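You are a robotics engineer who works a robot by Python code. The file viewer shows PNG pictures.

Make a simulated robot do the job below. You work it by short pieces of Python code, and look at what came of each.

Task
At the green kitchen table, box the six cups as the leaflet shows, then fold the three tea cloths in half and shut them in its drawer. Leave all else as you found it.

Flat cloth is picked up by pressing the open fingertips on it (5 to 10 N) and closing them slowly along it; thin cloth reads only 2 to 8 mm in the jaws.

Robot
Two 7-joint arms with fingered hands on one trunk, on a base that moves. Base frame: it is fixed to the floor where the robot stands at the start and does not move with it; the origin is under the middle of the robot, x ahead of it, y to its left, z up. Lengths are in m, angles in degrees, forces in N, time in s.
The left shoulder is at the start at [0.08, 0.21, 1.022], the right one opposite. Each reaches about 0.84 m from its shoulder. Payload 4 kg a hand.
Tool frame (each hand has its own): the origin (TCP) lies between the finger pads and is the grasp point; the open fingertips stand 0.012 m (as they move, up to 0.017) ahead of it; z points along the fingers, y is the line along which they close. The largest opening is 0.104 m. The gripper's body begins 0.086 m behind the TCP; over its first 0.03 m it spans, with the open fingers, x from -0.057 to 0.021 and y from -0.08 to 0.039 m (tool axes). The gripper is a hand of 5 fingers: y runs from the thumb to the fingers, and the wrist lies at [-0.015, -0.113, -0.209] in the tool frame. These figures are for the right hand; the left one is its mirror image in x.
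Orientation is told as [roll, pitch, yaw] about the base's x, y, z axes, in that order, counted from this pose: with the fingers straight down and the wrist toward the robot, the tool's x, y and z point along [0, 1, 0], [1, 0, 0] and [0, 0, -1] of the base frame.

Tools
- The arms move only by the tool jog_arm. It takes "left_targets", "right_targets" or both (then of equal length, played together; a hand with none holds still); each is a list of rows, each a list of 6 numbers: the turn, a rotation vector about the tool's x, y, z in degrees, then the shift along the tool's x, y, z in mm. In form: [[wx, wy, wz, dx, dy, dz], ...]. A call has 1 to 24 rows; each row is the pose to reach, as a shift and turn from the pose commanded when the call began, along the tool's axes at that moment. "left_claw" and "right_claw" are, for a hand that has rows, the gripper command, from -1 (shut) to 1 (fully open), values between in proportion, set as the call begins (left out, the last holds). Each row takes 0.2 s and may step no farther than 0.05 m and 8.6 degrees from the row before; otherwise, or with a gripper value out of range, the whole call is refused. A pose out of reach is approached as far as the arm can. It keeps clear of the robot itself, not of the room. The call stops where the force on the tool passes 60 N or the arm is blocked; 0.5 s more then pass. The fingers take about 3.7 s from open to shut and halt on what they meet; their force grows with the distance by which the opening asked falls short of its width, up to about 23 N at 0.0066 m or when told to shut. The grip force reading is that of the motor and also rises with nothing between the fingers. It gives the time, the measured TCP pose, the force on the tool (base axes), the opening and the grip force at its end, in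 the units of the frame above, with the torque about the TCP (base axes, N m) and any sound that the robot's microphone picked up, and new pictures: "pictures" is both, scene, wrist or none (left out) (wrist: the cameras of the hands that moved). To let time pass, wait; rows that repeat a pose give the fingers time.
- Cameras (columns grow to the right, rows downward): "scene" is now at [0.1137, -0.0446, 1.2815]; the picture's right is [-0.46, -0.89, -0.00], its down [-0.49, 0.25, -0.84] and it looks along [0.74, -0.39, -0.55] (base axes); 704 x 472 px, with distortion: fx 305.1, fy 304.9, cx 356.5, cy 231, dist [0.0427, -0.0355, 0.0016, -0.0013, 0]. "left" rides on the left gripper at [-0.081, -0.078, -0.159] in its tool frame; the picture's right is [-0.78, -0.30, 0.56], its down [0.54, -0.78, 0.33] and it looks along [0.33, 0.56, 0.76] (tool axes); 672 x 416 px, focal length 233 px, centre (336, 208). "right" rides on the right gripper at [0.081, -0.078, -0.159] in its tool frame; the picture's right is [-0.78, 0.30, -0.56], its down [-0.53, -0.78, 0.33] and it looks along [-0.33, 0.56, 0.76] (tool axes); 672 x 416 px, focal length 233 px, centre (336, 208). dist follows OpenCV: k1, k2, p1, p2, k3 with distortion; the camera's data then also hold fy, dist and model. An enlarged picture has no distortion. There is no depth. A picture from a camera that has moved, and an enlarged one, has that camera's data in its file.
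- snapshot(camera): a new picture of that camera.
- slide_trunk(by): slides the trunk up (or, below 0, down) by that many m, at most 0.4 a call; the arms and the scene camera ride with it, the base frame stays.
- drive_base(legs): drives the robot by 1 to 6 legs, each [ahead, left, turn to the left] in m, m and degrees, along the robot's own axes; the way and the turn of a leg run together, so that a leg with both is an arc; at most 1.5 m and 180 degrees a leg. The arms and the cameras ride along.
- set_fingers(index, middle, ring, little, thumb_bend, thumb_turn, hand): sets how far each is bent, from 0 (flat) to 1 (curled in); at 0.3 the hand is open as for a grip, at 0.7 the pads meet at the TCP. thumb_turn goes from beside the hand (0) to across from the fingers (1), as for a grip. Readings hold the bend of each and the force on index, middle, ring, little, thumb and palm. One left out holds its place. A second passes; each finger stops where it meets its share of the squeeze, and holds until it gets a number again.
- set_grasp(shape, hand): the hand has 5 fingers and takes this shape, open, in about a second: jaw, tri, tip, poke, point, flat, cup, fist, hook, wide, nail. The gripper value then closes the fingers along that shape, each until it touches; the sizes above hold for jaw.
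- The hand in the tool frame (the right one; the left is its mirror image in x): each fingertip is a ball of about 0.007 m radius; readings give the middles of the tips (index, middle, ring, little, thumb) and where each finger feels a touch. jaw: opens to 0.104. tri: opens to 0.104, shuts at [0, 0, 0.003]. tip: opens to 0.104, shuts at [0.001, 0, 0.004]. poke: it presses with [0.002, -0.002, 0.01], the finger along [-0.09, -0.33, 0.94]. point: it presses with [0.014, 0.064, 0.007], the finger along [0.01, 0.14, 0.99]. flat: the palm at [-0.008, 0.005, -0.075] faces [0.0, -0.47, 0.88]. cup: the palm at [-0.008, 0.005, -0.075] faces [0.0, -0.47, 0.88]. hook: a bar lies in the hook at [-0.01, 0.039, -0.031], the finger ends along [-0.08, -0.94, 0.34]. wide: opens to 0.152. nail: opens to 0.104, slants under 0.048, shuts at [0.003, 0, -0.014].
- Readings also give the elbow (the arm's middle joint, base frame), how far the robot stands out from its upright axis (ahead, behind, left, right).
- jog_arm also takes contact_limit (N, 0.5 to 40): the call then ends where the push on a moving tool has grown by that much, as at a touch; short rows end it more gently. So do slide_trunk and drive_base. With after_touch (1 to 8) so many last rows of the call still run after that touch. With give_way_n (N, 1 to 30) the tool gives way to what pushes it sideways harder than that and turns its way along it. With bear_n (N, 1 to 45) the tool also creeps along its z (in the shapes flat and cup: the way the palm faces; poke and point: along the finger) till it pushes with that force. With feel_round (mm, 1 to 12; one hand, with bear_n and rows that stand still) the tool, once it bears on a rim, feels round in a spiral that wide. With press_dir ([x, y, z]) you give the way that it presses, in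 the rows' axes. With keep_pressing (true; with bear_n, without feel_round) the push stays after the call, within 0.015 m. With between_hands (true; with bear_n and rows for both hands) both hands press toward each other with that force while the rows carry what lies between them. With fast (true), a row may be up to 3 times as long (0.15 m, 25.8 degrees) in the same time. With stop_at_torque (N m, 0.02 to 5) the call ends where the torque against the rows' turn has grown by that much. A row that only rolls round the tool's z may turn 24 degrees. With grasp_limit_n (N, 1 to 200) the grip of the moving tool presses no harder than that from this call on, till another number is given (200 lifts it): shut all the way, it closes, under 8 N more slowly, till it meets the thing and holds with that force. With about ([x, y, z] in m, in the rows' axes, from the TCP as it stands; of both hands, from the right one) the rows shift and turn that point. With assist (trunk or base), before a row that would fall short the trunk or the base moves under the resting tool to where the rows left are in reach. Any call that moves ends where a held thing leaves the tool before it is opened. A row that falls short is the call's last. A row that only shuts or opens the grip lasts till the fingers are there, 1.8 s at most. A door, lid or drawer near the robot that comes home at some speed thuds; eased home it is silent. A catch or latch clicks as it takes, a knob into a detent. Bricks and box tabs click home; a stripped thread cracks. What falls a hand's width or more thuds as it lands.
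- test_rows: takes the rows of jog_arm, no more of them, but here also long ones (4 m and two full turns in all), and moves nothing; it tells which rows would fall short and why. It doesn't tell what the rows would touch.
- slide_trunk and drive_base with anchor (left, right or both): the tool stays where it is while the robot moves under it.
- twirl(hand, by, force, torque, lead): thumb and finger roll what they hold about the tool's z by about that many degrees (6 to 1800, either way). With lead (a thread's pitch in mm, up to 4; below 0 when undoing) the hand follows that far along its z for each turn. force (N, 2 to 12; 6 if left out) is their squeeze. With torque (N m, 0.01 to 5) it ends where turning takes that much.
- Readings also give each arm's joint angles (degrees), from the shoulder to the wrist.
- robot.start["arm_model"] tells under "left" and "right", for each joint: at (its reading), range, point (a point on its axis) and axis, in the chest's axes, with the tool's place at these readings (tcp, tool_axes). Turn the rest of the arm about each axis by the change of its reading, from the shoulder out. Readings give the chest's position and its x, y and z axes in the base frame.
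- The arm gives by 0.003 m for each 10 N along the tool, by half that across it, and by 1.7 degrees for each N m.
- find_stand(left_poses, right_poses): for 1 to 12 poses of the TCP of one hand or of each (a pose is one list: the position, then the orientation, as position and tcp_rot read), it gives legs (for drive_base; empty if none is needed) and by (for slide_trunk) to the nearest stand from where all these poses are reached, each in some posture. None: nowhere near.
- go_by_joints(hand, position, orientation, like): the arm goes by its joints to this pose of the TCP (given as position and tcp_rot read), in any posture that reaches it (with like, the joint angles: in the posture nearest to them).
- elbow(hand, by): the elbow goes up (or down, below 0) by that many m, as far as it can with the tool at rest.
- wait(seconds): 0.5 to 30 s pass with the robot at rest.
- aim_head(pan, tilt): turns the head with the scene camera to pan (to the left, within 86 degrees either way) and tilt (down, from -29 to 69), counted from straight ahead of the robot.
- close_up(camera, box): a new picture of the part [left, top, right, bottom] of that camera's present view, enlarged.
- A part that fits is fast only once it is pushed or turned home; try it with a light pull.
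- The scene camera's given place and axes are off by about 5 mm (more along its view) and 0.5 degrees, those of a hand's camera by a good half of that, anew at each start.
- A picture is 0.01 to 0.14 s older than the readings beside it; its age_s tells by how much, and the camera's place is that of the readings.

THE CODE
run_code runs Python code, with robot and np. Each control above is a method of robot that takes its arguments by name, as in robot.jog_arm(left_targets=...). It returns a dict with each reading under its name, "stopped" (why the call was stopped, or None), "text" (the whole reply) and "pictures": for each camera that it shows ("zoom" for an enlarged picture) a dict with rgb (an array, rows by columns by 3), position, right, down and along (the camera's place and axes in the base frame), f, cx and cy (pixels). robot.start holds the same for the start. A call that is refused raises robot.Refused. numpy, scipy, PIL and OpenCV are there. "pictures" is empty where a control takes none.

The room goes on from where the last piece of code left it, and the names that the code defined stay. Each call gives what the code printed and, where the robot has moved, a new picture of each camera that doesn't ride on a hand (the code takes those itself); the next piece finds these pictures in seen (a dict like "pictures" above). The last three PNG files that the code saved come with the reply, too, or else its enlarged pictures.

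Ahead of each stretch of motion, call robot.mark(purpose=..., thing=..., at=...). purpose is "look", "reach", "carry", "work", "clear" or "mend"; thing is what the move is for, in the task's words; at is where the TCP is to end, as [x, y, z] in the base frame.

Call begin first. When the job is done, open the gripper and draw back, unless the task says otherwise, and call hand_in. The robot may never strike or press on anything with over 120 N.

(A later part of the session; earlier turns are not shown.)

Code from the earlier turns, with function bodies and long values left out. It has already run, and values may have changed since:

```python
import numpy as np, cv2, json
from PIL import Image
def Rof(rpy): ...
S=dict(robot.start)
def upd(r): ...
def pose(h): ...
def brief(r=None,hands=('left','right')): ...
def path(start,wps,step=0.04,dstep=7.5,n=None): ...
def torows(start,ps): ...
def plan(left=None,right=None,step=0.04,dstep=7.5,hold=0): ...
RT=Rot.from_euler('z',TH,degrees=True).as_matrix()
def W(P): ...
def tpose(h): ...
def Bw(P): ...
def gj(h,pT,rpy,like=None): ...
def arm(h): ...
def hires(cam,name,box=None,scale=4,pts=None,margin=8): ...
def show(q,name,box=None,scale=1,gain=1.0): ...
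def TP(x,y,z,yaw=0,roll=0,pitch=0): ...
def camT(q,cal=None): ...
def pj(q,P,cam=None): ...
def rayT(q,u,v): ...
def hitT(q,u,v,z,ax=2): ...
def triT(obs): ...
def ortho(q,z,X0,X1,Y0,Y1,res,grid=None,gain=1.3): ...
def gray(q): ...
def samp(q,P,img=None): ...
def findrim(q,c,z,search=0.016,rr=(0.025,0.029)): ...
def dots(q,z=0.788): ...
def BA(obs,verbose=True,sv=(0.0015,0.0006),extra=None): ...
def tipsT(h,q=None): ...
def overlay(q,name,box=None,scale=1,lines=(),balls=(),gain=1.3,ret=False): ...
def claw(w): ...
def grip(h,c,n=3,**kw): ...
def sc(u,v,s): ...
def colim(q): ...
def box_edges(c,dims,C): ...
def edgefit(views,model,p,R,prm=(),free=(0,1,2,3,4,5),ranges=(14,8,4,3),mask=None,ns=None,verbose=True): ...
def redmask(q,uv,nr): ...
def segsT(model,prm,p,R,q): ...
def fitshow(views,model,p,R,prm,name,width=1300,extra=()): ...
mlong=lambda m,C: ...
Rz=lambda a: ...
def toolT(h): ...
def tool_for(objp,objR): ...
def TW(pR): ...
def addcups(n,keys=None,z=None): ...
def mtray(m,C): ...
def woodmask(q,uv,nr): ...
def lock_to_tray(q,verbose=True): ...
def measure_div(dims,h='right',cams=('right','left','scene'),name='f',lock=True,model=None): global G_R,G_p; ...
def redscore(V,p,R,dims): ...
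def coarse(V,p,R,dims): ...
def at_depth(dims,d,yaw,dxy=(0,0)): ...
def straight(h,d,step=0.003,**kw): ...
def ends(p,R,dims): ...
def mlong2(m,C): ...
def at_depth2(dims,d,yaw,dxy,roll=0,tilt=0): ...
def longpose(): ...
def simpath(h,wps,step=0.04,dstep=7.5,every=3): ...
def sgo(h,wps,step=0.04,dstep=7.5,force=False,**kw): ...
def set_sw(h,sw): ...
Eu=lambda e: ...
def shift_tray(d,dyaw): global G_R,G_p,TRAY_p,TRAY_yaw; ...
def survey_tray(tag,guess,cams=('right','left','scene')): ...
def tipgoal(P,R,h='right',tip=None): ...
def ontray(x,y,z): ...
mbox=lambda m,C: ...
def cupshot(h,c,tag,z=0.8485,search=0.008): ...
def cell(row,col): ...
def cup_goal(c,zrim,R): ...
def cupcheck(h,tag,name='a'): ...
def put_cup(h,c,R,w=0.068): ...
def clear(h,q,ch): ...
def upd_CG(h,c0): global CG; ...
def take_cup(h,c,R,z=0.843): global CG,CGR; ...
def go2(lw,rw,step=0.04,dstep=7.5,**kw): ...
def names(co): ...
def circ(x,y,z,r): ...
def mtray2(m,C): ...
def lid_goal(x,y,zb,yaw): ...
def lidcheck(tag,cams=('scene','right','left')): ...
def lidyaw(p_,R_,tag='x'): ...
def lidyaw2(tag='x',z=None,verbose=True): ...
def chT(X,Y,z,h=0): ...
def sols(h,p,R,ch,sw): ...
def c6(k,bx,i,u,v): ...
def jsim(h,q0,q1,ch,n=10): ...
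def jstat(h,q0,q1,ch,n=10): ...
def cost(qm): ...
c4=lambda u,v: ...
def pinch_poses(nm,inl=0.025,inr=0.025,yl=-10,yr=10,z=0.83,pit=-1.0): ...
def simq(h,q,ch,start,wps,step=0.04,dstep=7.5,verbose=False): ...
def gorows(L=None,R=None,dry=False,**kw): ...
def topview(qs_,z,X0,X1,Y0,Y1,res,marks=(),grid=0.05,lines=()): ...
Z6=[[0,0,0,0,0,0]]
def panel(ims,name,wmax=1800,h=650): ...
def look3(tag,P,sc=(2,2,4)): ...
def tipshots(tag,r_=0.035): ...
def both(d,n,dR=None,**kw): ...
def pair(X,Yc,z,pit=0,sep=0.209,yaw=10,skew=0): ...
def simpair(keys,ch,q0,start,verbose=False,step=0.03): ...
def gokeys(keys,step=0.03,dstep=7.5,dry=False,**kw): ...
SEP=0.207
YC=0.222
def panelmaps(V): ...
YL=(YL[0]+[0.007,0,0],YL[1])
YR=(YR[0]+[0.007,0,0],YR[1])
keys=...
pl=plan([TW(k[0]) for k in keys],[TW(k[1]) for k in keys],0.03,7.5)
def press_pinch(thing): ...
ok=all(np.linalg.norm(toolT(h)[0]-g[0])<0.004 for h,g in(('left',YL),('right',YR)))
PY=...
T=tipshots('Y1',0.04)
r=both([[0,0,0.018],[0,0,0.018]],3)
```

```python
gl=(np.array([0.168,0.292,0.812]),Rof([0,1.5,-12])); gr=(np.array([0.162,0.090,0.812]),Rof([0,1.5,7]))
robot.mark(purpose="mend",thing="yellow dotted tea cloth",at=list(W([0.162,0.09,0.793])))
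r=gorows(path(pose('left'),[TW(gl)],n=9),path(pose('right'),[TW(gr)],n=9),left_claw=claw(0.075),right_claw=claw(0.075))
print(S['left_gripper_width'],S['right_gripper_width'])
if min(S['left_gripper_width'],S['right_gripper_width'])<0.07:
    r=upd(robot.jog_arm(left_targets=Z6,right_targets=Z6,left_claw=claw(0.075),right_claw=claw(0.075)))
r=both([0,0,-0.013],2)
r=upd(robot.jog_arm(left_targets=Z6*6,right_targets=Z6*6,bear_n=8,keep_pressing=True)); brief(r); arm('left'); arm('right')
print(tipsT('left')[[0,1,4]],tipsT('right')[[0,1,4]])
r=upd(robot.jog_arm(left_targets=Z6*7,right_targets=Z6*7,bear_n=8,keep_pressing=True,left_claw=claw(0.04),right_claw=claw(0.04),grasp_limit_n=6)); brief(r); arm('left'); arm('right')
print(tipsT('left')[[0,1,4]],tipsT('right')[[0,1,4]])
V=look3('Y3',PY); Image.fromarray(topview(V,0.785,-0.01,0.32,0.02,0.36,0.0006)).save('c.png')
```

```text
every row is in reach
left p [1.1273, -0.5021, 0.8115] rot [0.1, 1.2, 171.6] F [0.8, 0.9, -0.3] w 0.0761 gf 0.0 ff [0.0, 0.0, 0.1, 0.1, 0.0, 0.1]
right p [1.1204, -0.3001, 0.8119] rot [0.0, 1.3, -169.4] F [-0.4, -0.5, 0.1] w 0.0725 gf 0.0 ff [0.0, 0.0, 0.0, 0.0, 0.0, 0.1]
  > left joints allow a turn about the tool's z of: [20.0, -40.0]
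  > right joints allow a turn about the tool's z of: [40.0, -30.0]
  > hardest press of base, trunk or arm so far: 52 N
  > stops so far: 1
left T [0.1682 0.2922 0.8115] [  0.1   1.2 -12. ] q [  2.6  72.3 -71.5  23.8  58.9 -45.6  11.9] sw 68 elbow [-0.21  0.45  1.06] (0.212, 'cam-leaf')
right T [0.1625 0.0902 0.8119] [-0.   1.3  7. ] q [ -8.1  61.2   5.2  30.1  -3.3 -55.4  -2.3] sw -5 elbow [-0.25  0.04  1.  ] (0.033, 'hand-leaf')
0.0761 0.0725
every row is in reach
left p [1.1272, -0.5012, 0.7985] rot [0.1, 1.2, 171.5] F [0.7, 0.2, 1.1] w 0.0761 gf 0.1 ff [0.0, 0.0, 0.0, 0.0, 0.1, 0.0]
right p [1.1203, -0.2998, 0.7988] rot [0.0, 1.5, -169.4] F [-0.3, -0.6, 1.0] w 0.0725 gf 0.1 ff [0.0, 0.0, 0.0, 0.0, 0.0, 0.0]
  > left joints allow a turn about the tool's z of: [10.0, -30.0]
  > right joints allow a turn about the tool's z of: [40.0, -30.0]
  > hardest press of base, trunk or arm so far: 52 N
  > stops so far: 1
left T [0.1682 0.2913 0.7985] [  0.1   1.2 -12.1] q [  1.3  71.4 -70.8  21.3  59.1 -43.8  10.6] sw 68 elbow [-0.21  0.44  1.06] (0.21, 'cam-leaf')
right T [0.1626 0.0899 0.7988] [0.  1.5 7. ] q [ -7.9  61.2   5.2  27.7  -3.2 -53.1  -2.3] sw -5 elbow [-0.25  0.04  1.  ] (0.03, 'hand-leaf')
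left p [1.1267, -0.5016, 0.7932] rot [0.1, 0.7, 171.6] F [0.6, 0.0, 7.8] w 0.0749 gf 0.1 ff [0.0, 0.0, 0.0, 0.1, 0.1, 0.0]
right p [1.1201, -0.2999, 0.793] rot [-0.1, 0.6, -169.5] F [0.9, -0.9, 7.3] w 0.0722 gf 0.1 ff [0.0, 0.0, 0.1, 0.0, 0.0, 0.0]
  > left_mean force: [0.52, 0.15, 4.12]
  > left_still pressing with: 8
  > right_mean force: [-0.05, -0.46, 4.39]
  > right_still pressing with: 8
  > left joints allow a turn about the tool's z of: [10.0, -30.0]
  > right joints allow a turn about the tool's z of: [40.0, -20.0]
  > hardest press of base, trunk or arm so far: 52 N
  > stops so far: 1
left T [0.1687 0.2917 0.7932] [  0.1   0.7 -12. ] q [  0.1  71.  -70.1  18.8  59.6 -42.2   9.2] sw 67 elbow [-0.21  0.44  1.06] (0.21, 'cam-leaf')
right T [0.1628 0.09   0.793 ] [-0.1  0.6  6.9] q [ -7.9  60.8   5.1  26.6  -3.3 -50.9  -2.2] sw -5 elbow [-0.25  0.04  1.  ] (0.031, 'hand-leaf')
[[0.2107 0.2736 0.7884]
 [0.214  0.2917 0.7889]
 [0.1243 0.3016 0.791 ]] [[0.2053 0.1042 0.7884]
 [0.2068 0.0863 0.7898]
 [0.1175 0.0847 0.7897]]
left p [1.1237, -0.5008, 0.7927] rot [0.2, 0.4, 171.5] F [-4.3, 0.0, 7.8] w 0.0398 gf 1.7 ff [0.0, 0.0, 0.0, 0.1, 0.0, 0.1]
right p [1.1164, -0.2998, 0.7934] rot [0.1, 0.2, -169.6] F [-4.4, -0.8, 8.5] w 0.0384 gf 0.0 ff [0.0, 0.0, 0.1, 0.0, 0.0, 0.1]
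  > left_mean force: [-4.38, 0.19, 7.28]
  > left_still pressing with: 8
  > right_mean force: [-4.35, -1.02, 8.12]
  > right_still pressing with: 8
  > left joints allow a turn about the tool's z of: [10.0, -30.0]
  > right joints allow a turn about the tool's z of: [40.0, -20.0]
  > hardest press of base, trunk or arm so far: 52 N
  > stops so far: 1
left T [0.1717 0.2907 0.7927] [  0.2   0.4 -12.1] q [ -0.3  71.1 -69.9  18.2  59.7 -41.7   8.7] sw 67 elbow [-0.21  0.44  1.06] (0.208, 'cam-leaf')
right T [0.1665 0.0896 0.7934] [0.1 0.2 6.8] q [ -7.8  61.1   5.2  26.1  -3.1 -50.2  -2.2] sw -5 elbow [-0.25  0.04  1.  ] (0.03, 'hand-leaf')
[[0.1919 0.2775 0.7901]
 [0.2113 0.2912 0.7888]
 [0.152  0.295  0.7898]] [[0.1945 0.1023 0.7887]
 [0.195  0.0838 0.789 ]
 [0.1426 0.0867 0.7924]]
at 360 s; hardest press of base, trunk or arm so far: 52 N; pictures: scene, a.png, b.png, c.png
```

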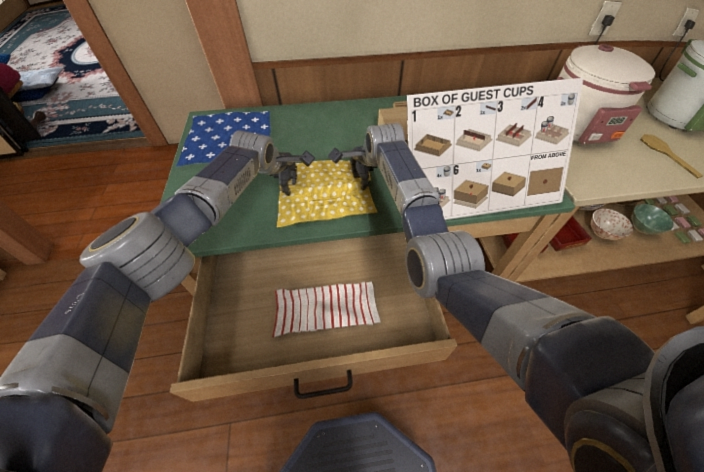

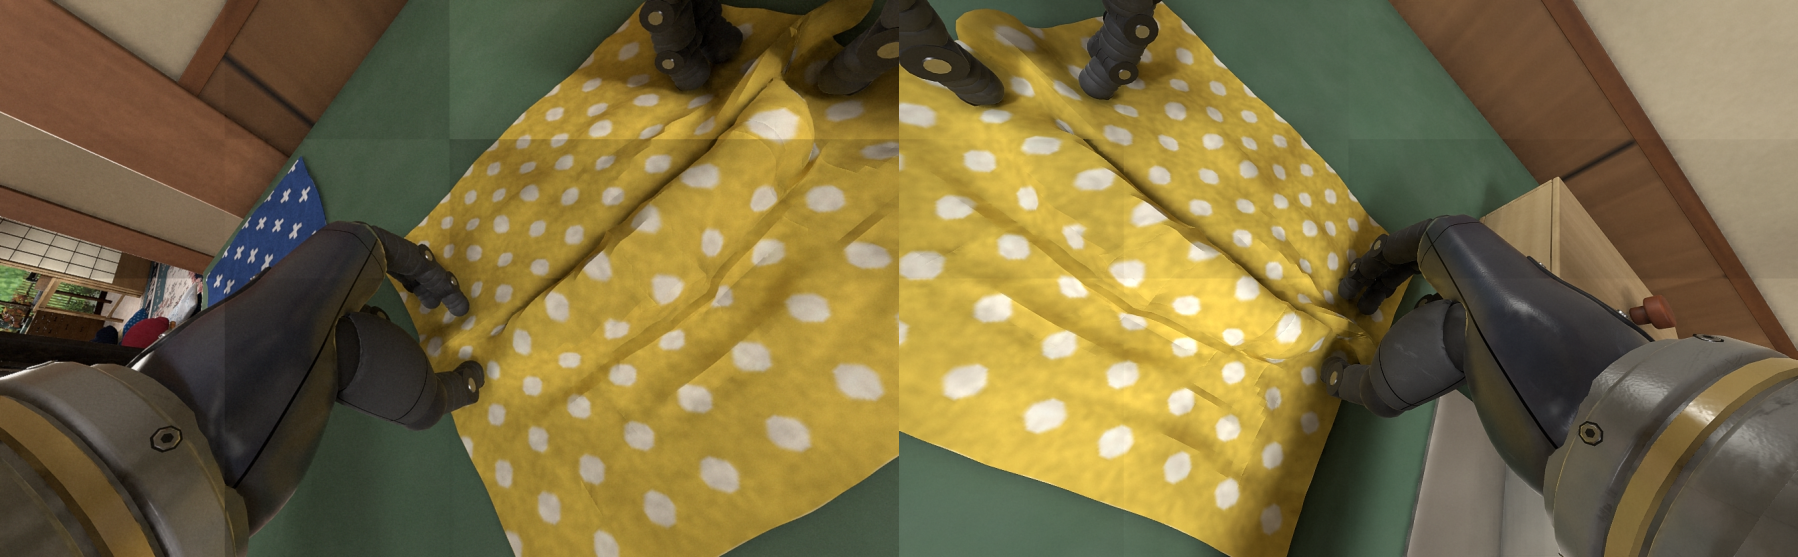

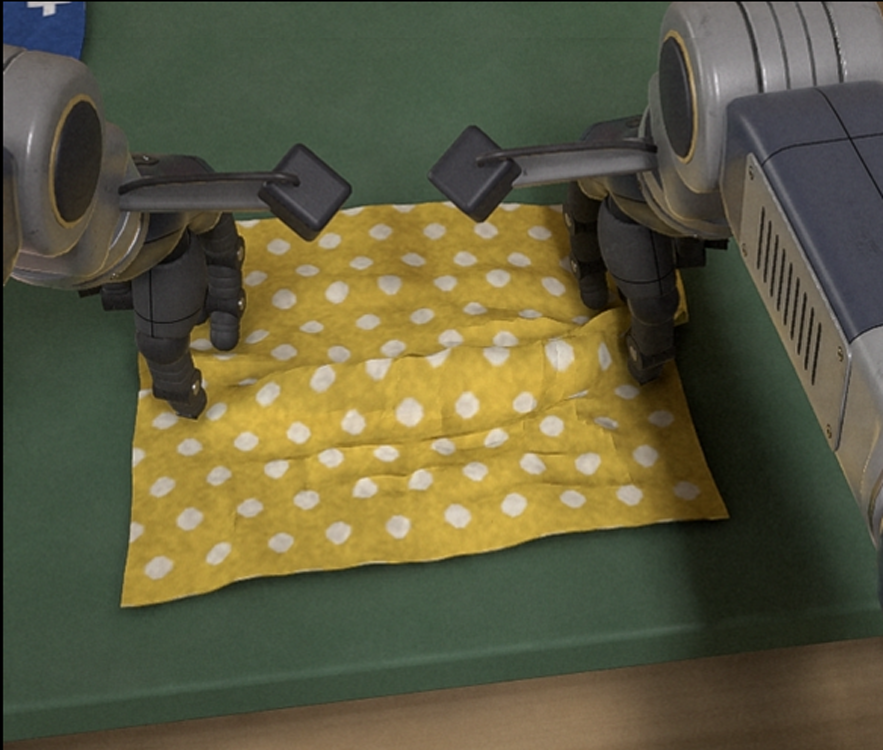

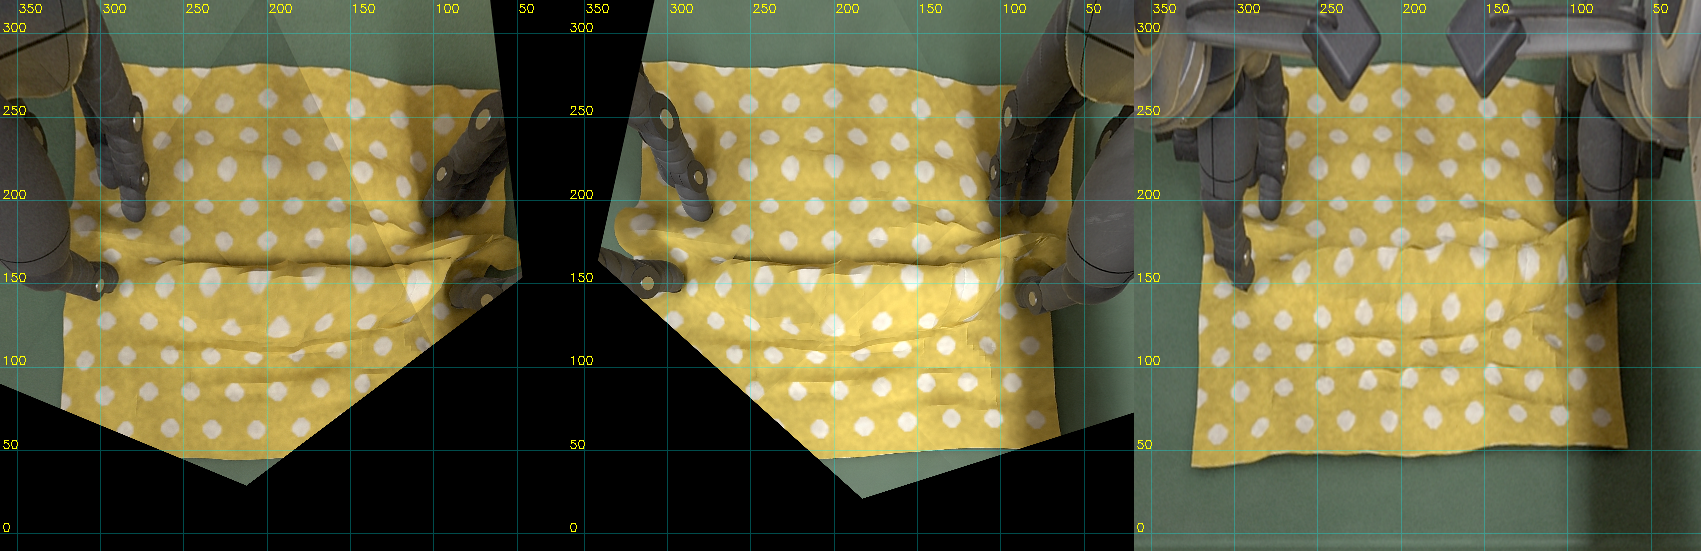

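```python
def pitchrow(h,deg):
    p,R=pose(h); R2=RT@Eu([0,deg,0])@RT.T@R; return torows((p,R),[(p,R2)])[0]
rl,rr=pitchrow('left',-2.0),pitchrow('right',-1.8); print(np.round(rl,2),np.round(rr,2))
r=upd(robot.jog_arm(left_targets=[rl]*3,right_targets=[rr]*3,bear_n=7,keep_pressing=True)); brief(r)
print(tipsT('left')[[0,1,4]],tipsT('right')[[0,1,4]],tpose('left'),tpose('right'))
r=upd(robot.jog_arm(left_targets=Z6*6,right_targets=Z6*6,bear_n=7,left_claw=-1,right_claw=-1,grasp_limit_n=15)); brief(r); arm('left'); arm('right')
print(tipsT('left')[[0,1,4]],tipsT('right')[[0,1,4]])
V=look3('Y4',PY); Image.fromarray(topview(V,0.785,-0.01,0.32,0.02,0.36,0.0006)).save('c.png')
```

```text
[-1.96  0.42 -0.01  0.    0.    0.  ] [-1.79 -0.21 -0.    0.    0.    0.  ]
STOPPED: stopped in row 1 (right hand): the held thing left the tool; the commanded pose is now the measured one
left p [1.1224, -0.5007, 0.7928] rot [0.2, 0.3, 171.5] F [-0.6, 0.5, 2.0] w 0.0358 gf 3.8 ff [0.1, 0.0, 0.0, 0.0, 0.0, 0.0]
right p [1.1155, -0.3004, 0.7931] rot [0.2, 0.2, -169.6] F [0.4, -0.9, 1.3] w 0.0413 gf 0.0 ff [0.1, 0.0, 0.1, 0.0, 0.0, 0.1]
  > left joints allow a turn about the tool's z of: [10.0, -30.0]
  > right joints allow a turn about the tool's z of: [40.0, -20.0]
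  > hardest press of base, trunk or arm so far: 52 N
  > stops so far: 1
  > stopped in row 1 (right hand): the held thing left the tool; the commanded pose is now the measured one
[[0.192  0.2775 0.7892]
 [0.206  0.293  0.7895]
 [0.1543 0.2946 0.7912]] [[0.1909 0.1006 0.7904]
 [0.1952 0.085  0.7892]
 [0.1393 0.0865 0.7911]] (array([0.173 , 0.2905, 0.7928]), array([  0.2 ,   0.3 , -12.06])) (array([0.1674, 0.0902, 0.7931]), array([0.2 , 0.2 , 6.84]))
STOPPED: stopped in row 1 (left hand): the held thing left the tool; the commanded pose is now the measured one
left p [1.1225, -0.501, 0.7934] rot [0.2, 0.4, 171.4] F [-0.3, 0.8, 2.8] w 0.0182 gf 0.1 ff [0.0, 0.0, 0.0, 0.0, 0.0, 0.0]
right p [1.1162, -0.3002, 0.7934] rot [0.1, 0.3, -169.5] F [-0.6, -0.5, 1.0] w 0.0281 gf 0.2 ff [0.0, 0.0, 0.0, 0.0, 0.1, 0.0]
  > left joints allow a turn about the tool's z of: [10.0, -30.0]
  > right joints allow a turn about the tool's z of: [40.0, -20.0]
  > hardest press of base, trunk or arm so far: 52 N
  > stops so far: 1
  > stopped in row 1 (left hand): the held thing left the tool; the commanded pose is now the measured one
left T [0.1729 0.2908 0.7934] [  0.2   0.4 -12.2] q [ -0.3  71.2 -69.7  18.2  59.6 -41.8   8.6] sw 67 elbow [-0.21  0.44  1.06] (0.208, 'cam-leaf')
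right T [0.1667 0.09   0.7934] [0.1 0.3 6.9] q [ -7.8  61.1   5.2  26.4  -3.1 -50.5  -2.2] sw -5 elbow [-0.25  0.04  1.  ] (0.03, 'hand-leaf')
[[0.1842 0.2798 0.7895]
 [0.1962 0.2956 0.7897]
 [0.1591 0.2943 0.7905]] [[0.1846 0.0995 0.7886]
 [0.1868 0.0839 0.7886]
 [0.1444 0.0891 0.7904]]
at 363 s; hardest press of base, trunk or arm so far: 52 N; pictures: scene, a.png, b.png, c.png
```

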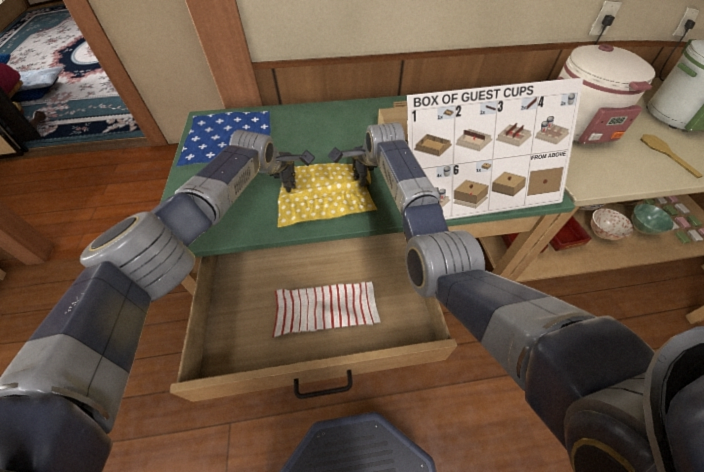

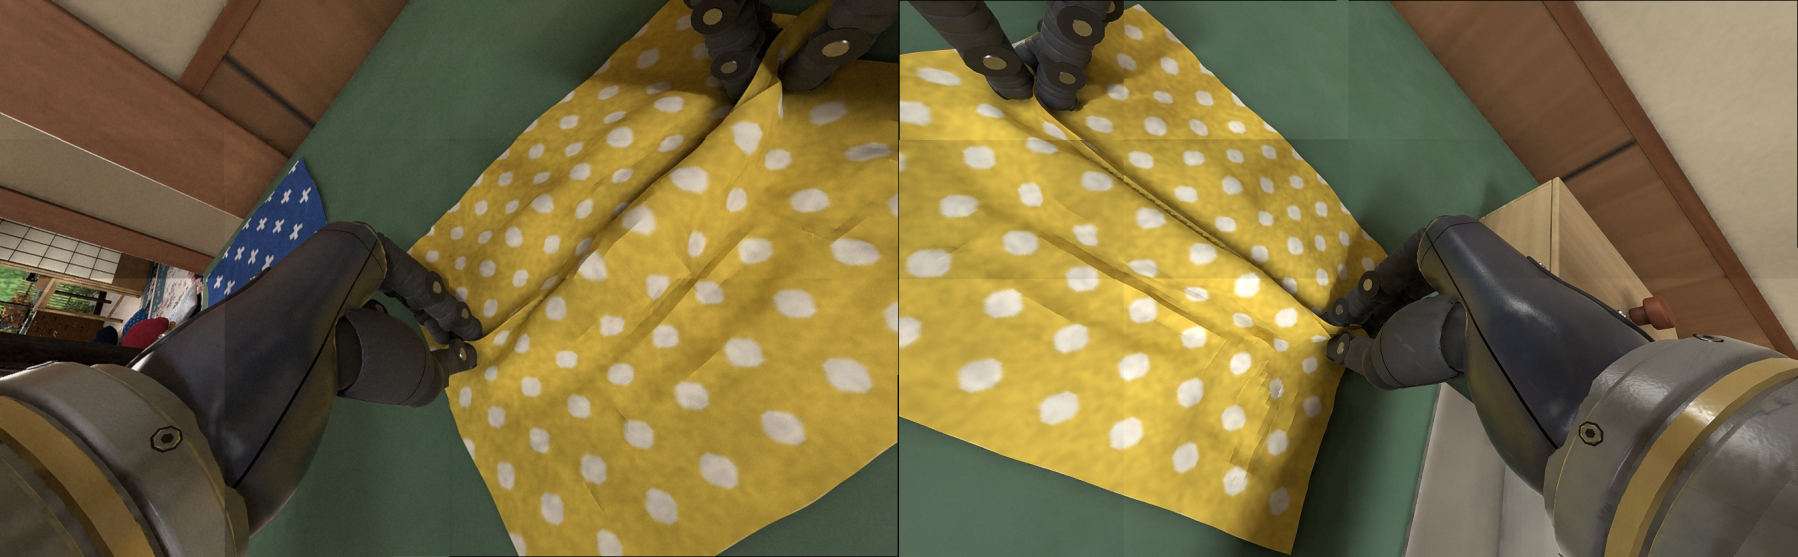

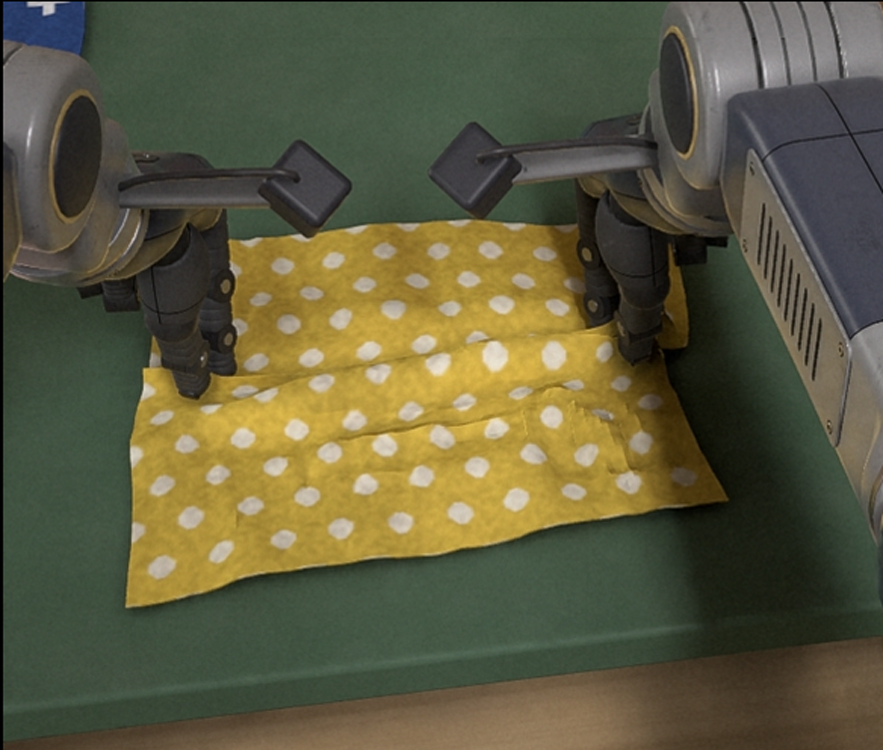

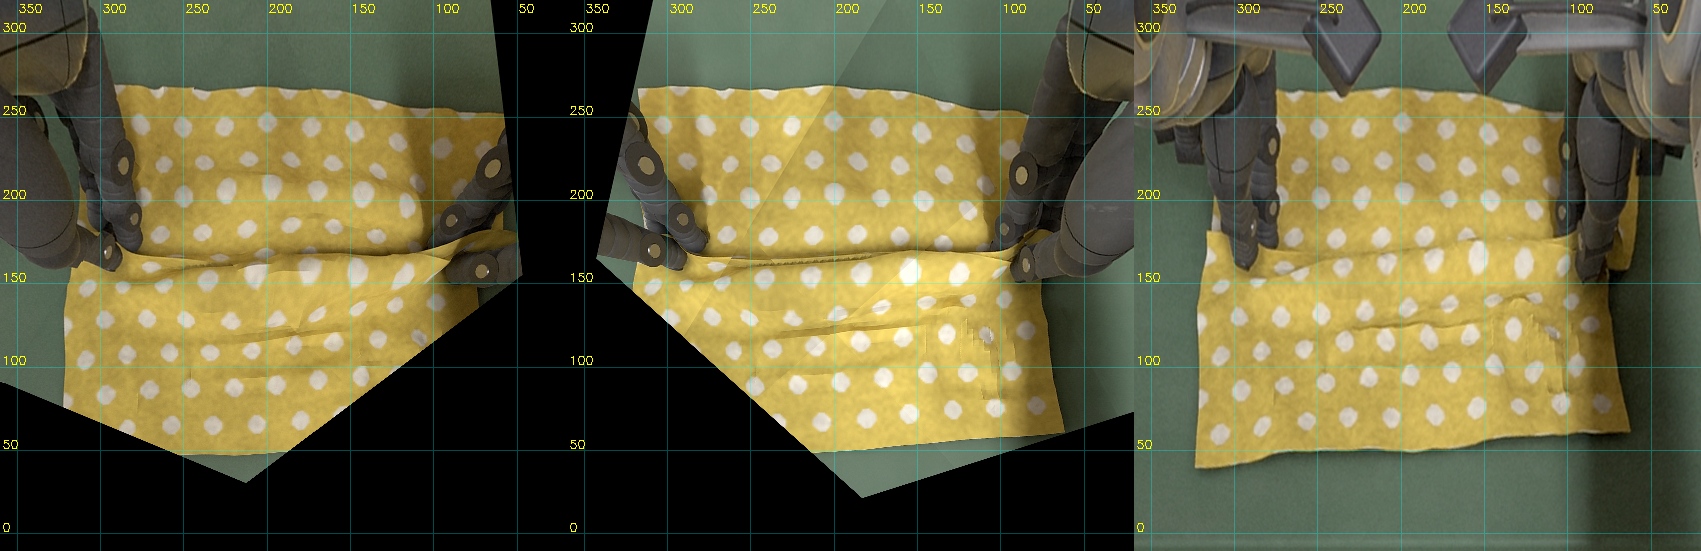

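```python
r=upd(robot.jog_arm(left_targets=Z6*3,right_targets=Z6*3,left_claw=-1,right_claw=-1,grasp_limit_n=15)); brief(r)
print(tipsT('left')[[0,1,4]],tipsT('right')[[0,1,4]])
T=tipshots('Y5',0.04); panel(T[:2],'a'); panel(T[2:],'b')
```

```text
left p [1.1235, -0.5005, 0.7935] rot [0.1, 0.6, 171.4] F [1.8, 1.5, 2.9] w 0.0 gf 15.7 ff [0.0, 0.0, 0.0, 0.0, 0.1, 0.0]
right p [1.1158, -0.2995, 0.7943] rot [0.1, 0.3, -169.6] F [0.8, -0.9, 1.7] w 0.0 gf 15.1 ff [0.0, 0.0, 0.0, 0.1, 0.0, 0.1]
  > left_mean force: [1.78, 1.63, 3.03]
  > right_mean force: [0.77, -1.02, 1.7]
  > left joints allow a turn about the tool's z of: [10.0, -30.0]
  > right joints allow a turn about the tool's z of: [40.0, -20.0]
  > hardest press of base, trunk or arm so far: 52 N
  > stops so far: 1
[[0.1697 0.2801 0.7908]
 [0.179  0.2975 0.7894]
 [0.1658 0.2929 0.7897]] [[0.1694 0.0975 0.7907]
 [0.1669 0.0817 0.7901]
 [0.1572 0.0904 0.79  ]]
at 364 s; hardest press of base, trunk or arm so far: 52 N; pictures: scene, a.png, b.png
```

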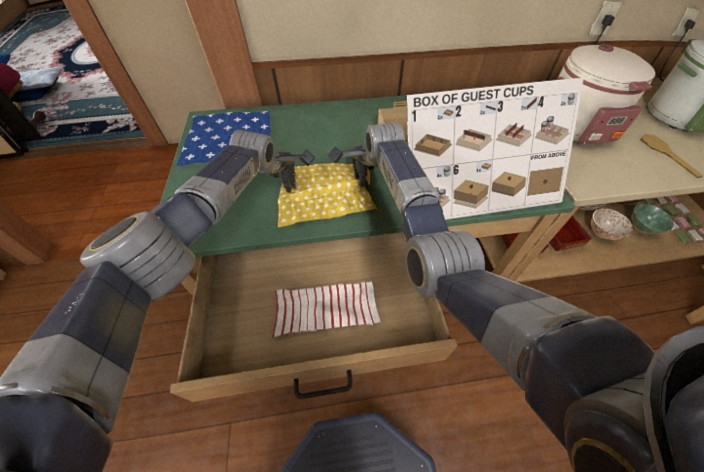

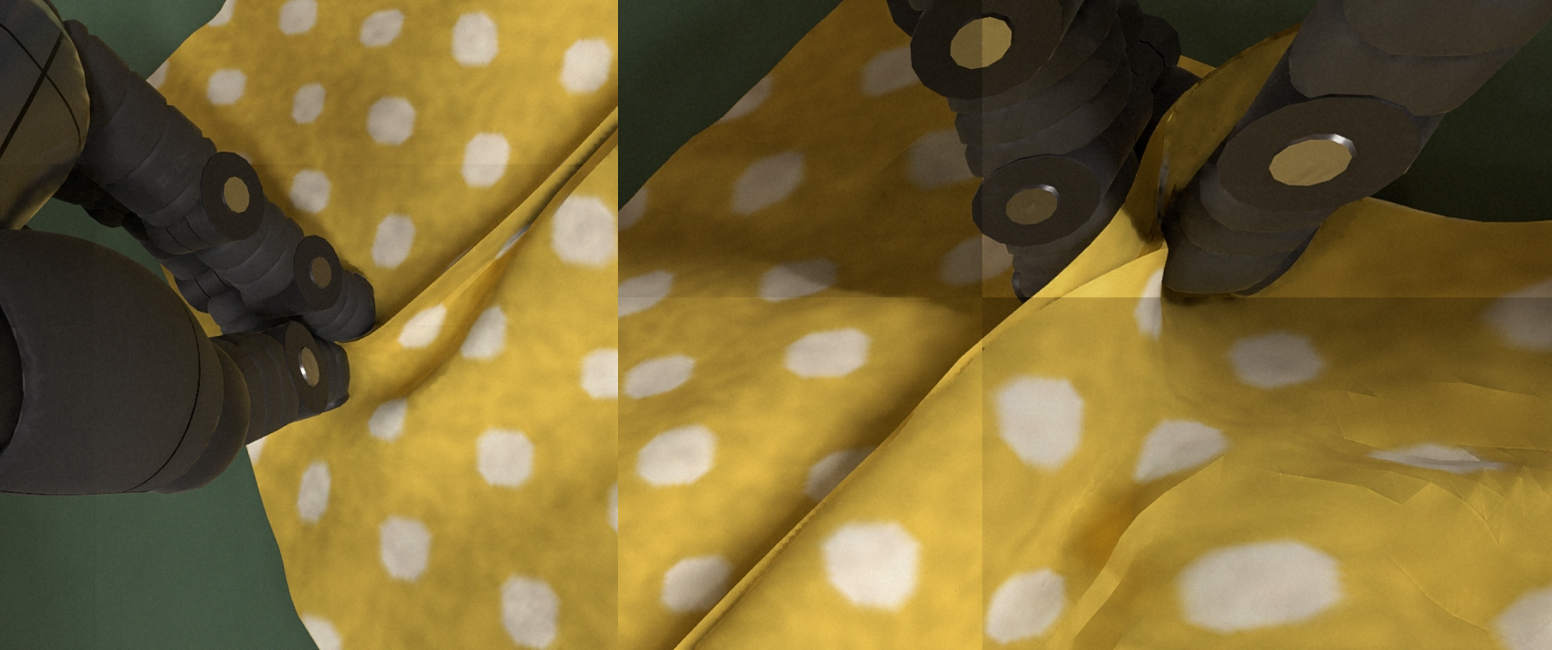

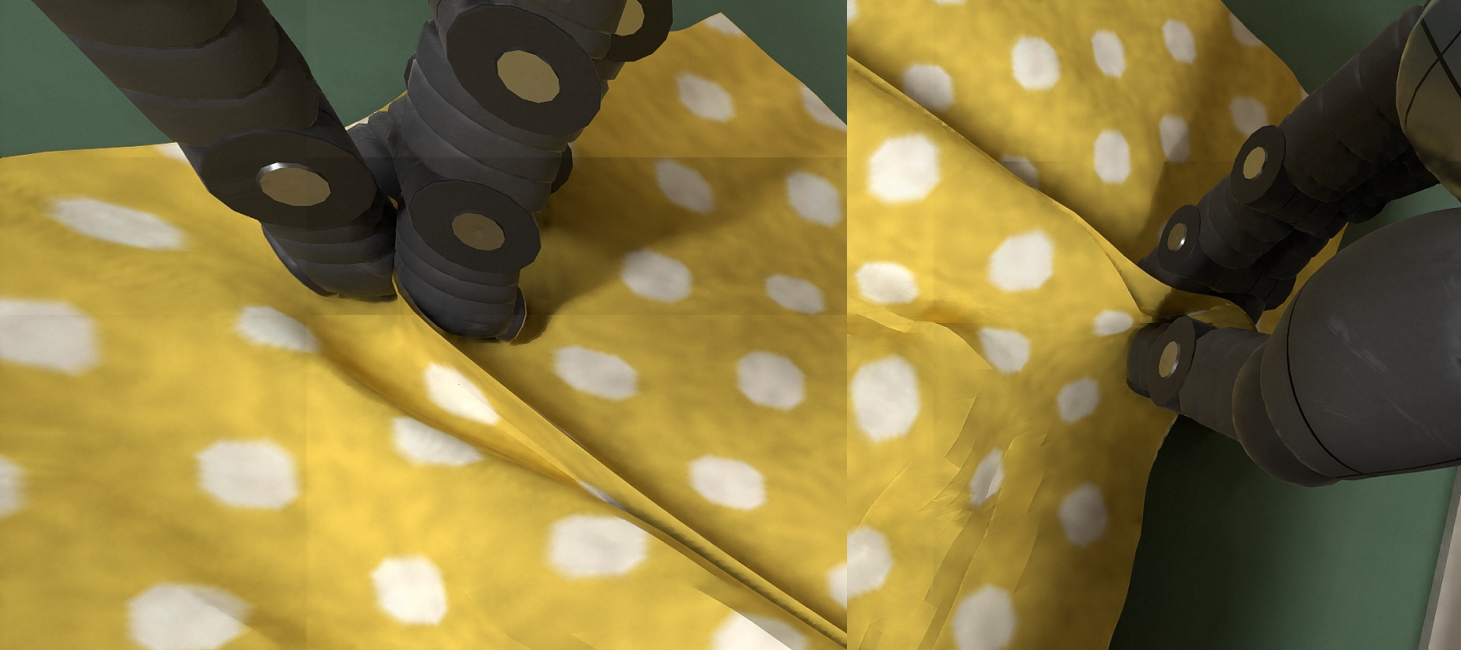

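```python
robot.mark(purpose="work",thing="yellow dotted tea cloth",at=list(W([0.15,0.1,0.94])))
r=both([[0,0.003,0.045],[0.002,0.003,0.045]],5)
V=look3('Y6',PY); Image.fromarray(topview(V,0.785,-0.01,0.32,0.02,0.36,0.0006)).save('c.png')
```

```text
every row is in reach
left p [1.124, -0.5044, 0.8386] rot [0.2, 0.5, 171.5] F [0.2, 0.5, -1.0] w 0.0 gf 14.9 ff [0.0, 0.0, 0.0, 0.0, 0.1, 0.0]
right p [1.1142, -0.303, 0.8385] rot [0.1, 0.3, -169.6] F [-1.1, -1.3, -1.0] w 0.0 gf 15.1 ff [0.1, 0.1, 0.0, 0.0, 0.0, 0.1]
  > left joints allow a turn about the tool's z of: [20.0, -40.0]
  > right joints allow a turn about the tool's z of: [40.0, -30.0]
  > hardest press of base, trunk or arm so far: 52 N
  > stops so far: 1
left T [0.1716 0.2943 0.8386] [  0.2   0.5 -12.1] q [  4.2  73.9 -69.8  27.2  57.1 -48.5  12.8] sw 67 elbow [-0.21  0.46  1.07] (0.217, 'cam-leaf')
right T [0.1689 0.0927 0.8385] [0.1 0.3 6.8] q [ -8.2  63.    5.   31.6  -3.2 -57.6  -1.9] sw -4 elbow [-0.24  0.04  1.01] (0.035, 'hand-leaf')
at 366 s; hardest press of base, trunk or arm so far: 52 N; pictures: scene, a.png, b.png, c.png
```

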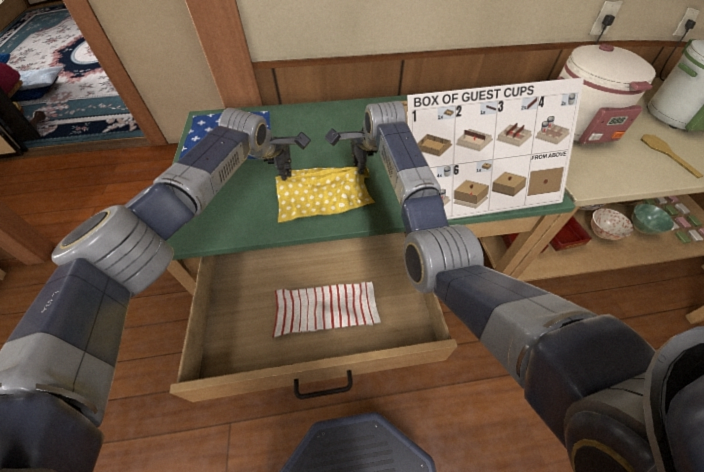

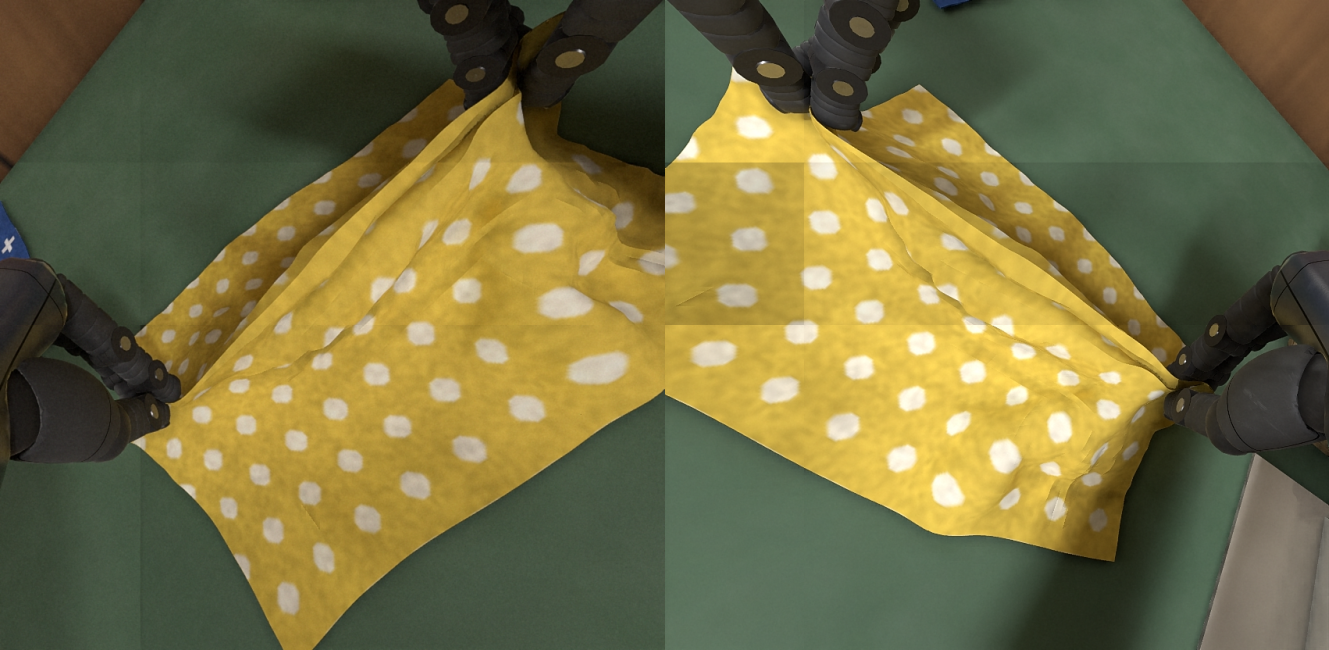

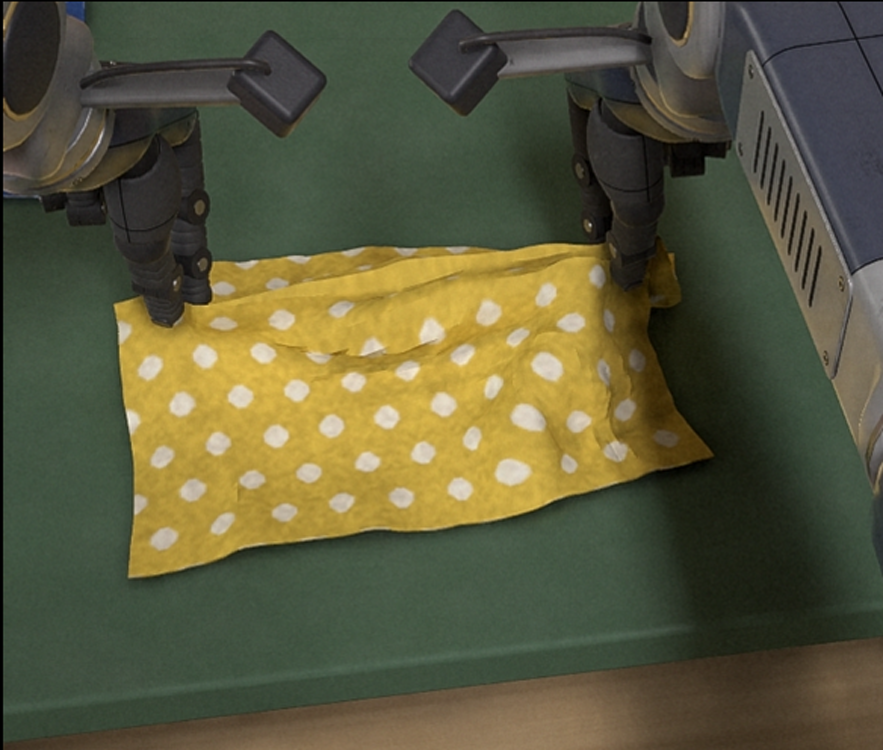

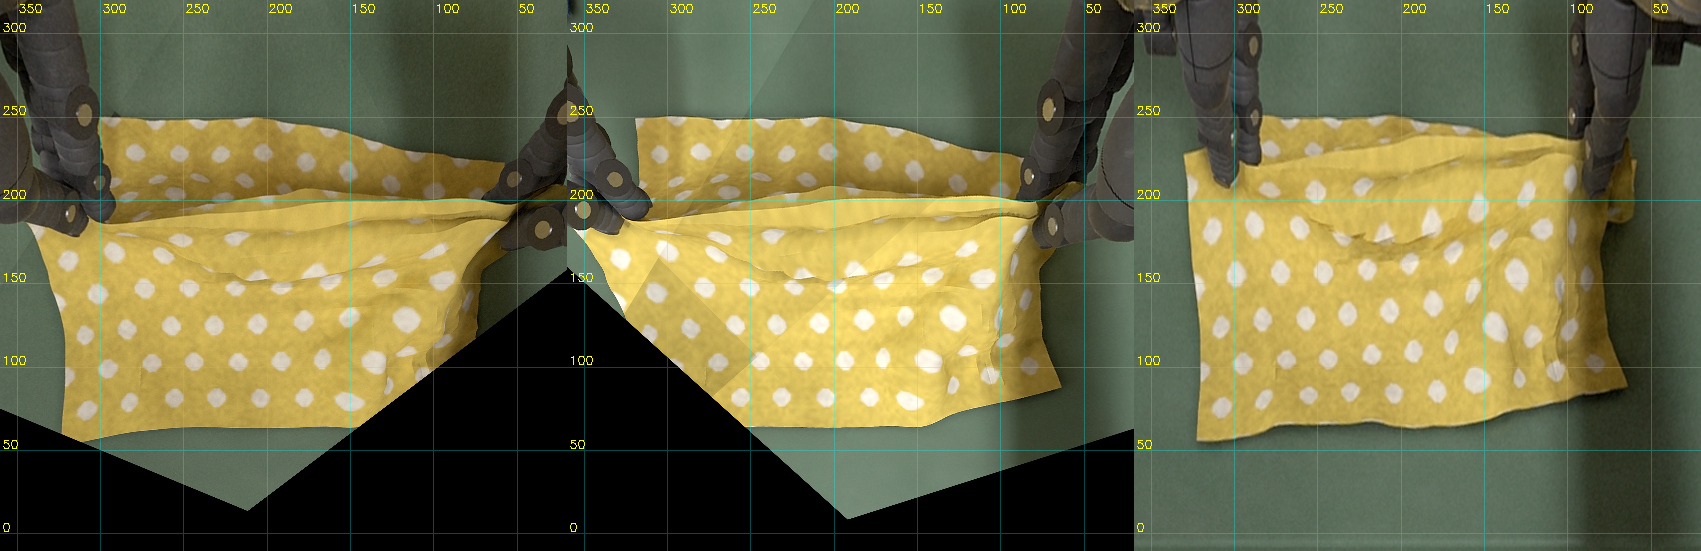

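```python
def pair2(XL,XR,Yc,zL,zR,pit=0,dist=0.2015,yl=-12,yr=8):
    Ry=Eu([0,pit,0]); sep=np.sqrt(dist**2-(XL-XR)**2-(zL-zR)**2)
    return (np.array([XL,Yc+sep/2,zL]),Ry@Rof([0,0,yl])),(np.array([XR,Yc-sep/2,zR]),Ry@Rof([0,0,yr]))
keys=[pair2(0.163,0.163,0.203,0.895,0.882),pair2(0.15,0.15,0.21,0.955,0.935)]
r=gokeys(keys,step=0.014)
P2=[(x,y,z) for x in(0.08,0.22) for y in(0.06,0.36) for z in(0.78,0.97)]
V=look3('Y7',P2)
```

```text
left {'clear': (0.219, 'cam-leaf'), 'err': 0.0, 'margin': 27, 'j6': 50, 'jump': 3, 'sw': 67, 'n': 9, 'ok': True}
right {'clear': (0.036, 'hand-leaf'), 'err': 0.0, 'margin': 31, 'j6': 59, 'jump': 2, 'sw': -4, 'n': 8, 'ok': True}
every row is in reach
left p [1.1468, -0.519, 0.9544] rot [0.1, 0.1, 171.5] F [0.2, 0.4, -0.6] w 0.0 gf 14.9 ff [0.0, 0.0, 0.0, 0.0, 0.0, 0.1]
right p [1.1344, -0.3191, 0.9346] rot [0.0, 0.0, -168.3] F [-0.9, -0.8, 0.3] w 0.0 gf 15.1 ff [0.0, 0.0, 0.0, 0.0, 0.0, 0.1]
  > left joints allow a turn about the tool's z of: [40.0, -60.0]
  > right joints allow a turn about the tool's z of: [60.0, -50.0]
  > hardest press of base, trunk or arm so far: 52 N
  > stops so far: 1
left T [0.1498 0.3103 0.9544] [  0.1   0.1 -12.1] q [ 13.7  81.8 -68.6  45.8  57.5 -63.8  18.7] sw 67 elbow [-0.21  0.51  1.11] (0.26, 'cam-leaf')
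right T [0.1497 0.11   0.9346] [0.  0.  8.1] q [-10.3  65.6   4.3  45.6  -3.4 -74.   -1.4] sw -4 elbow [-0.24  0.05  1.02] (0.055, 'hand-leaf')
at 369 s; hardest press of base, trunk or arm so far: 52 N; pictures: scene, a.png, b.png
```

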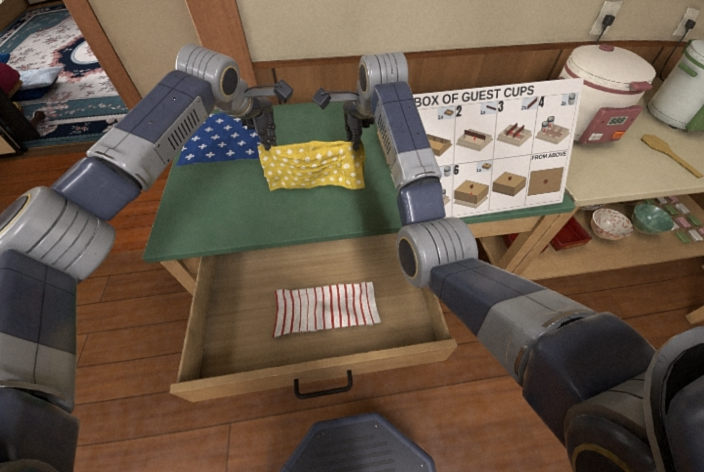

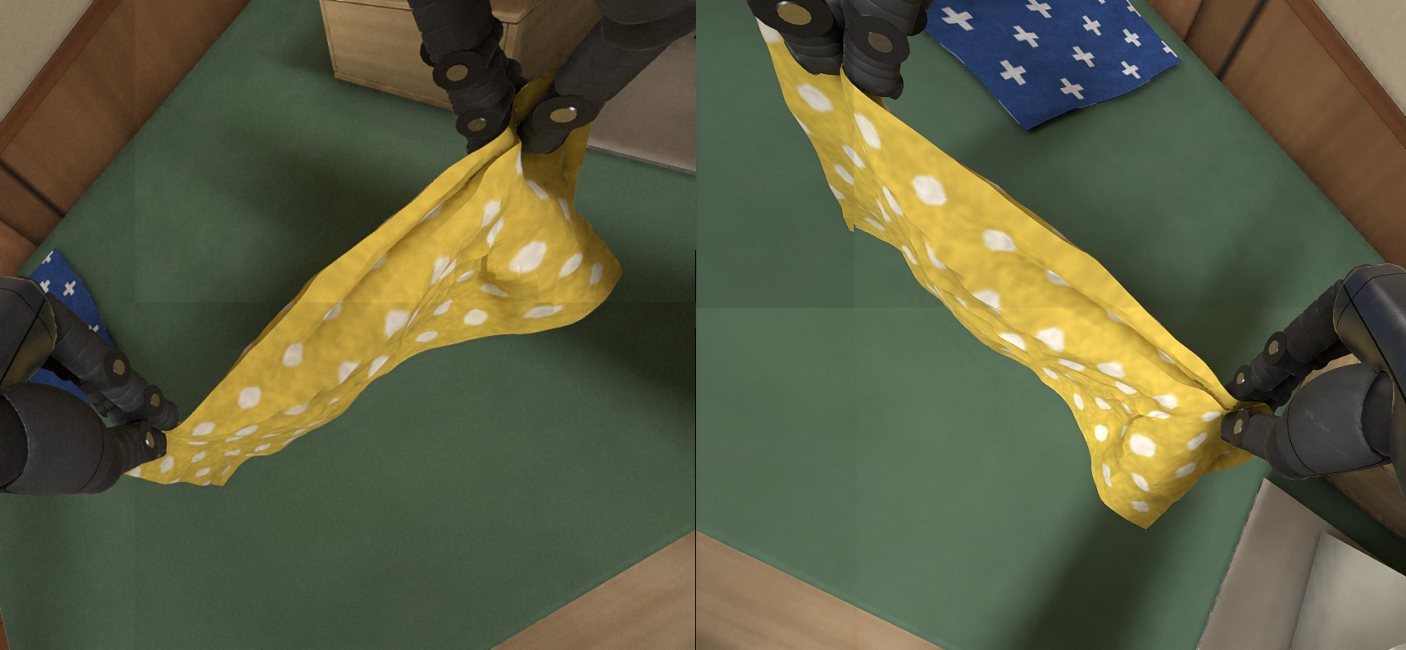

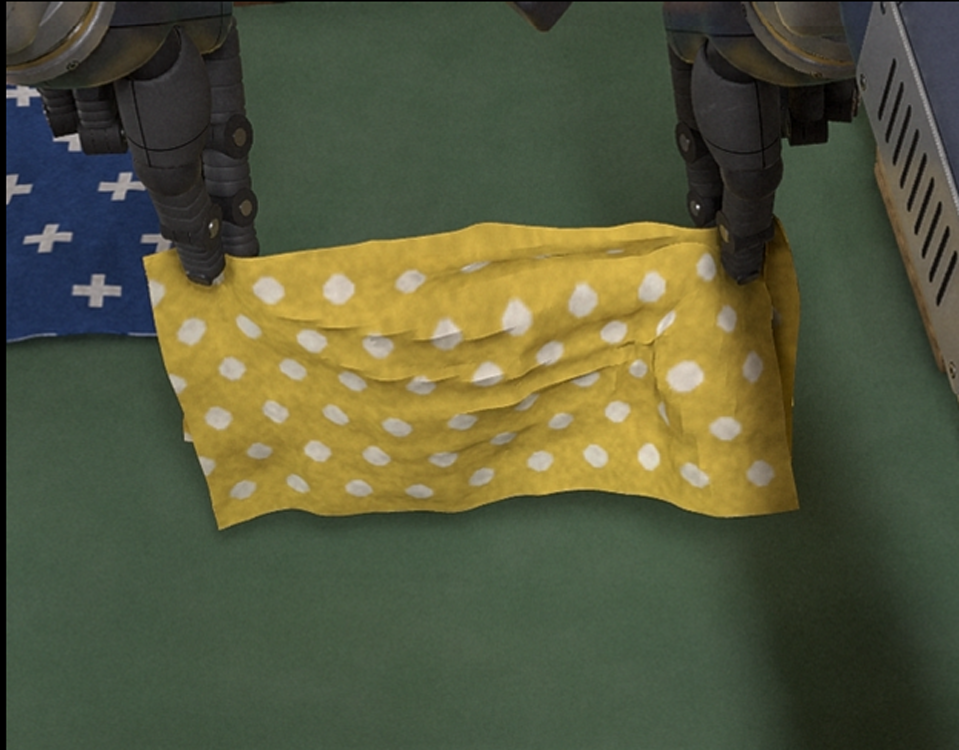

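```python
fl,fr,fs=panelmaps(V)
print('near L',triT([fl(223,486),fr(851,232),fs(219,530)]))
print('near R',triT([fl(621,272),fr(1147,528),fs(798,509)]))
print('top L',triT([fl(125,473),fs(143,256)]))
for X in(0.14,0.15,0.16): print(X,'far L corner',hitT(*fs(186,441),X,0),'far R edge',hitT(*fs(793,405),X,0),'near hem mid',hitT(*fs(450,513),X,0),'crest',hitT(*fs(490,223),X,0))
T=tipshots('Y7',0.06); panel(T[1:3],'a',h=800); panel([T[0],T[3]],'b',h=800)
```

```text
near L (array([0.1448, 0.3376, 0.8107]), array([0.0017, 0.002 , 0.0004]))
near R (array([0.0957, 0.0918, 0.8361]), array([0.0015, 0.0018, 0.0003]))
top L (array([0.1372, 0.3312, 0.9587]), array([0.0018, 0.0018]))
0.14 far L corner [0.14   0.3386 0.8672] far R edge [0.14   0.0873 0.854 ] near hem mid [0.14   0.2381 0.8117] crest [0.14   0.205  0.9588]
0.15 far L corner [0.15   0.3409 0.8585] far R edge [0.15   0.0854 0.845 ] near hem mid [0.15   0.2387 0.802 ] crest [0.15   0.2051 0.9516]
0.16 far L corner [0.16   0.3433 0.8497] far R edge [0.16   0.0836 0.836 ] near hem mid [0.16   0.2394 0.7923] crest [0.16   0.2052 0.9443]
at 369 s; hardest press of base, trunk or arm so far: 52 N; pictures: a.png, b.png
```

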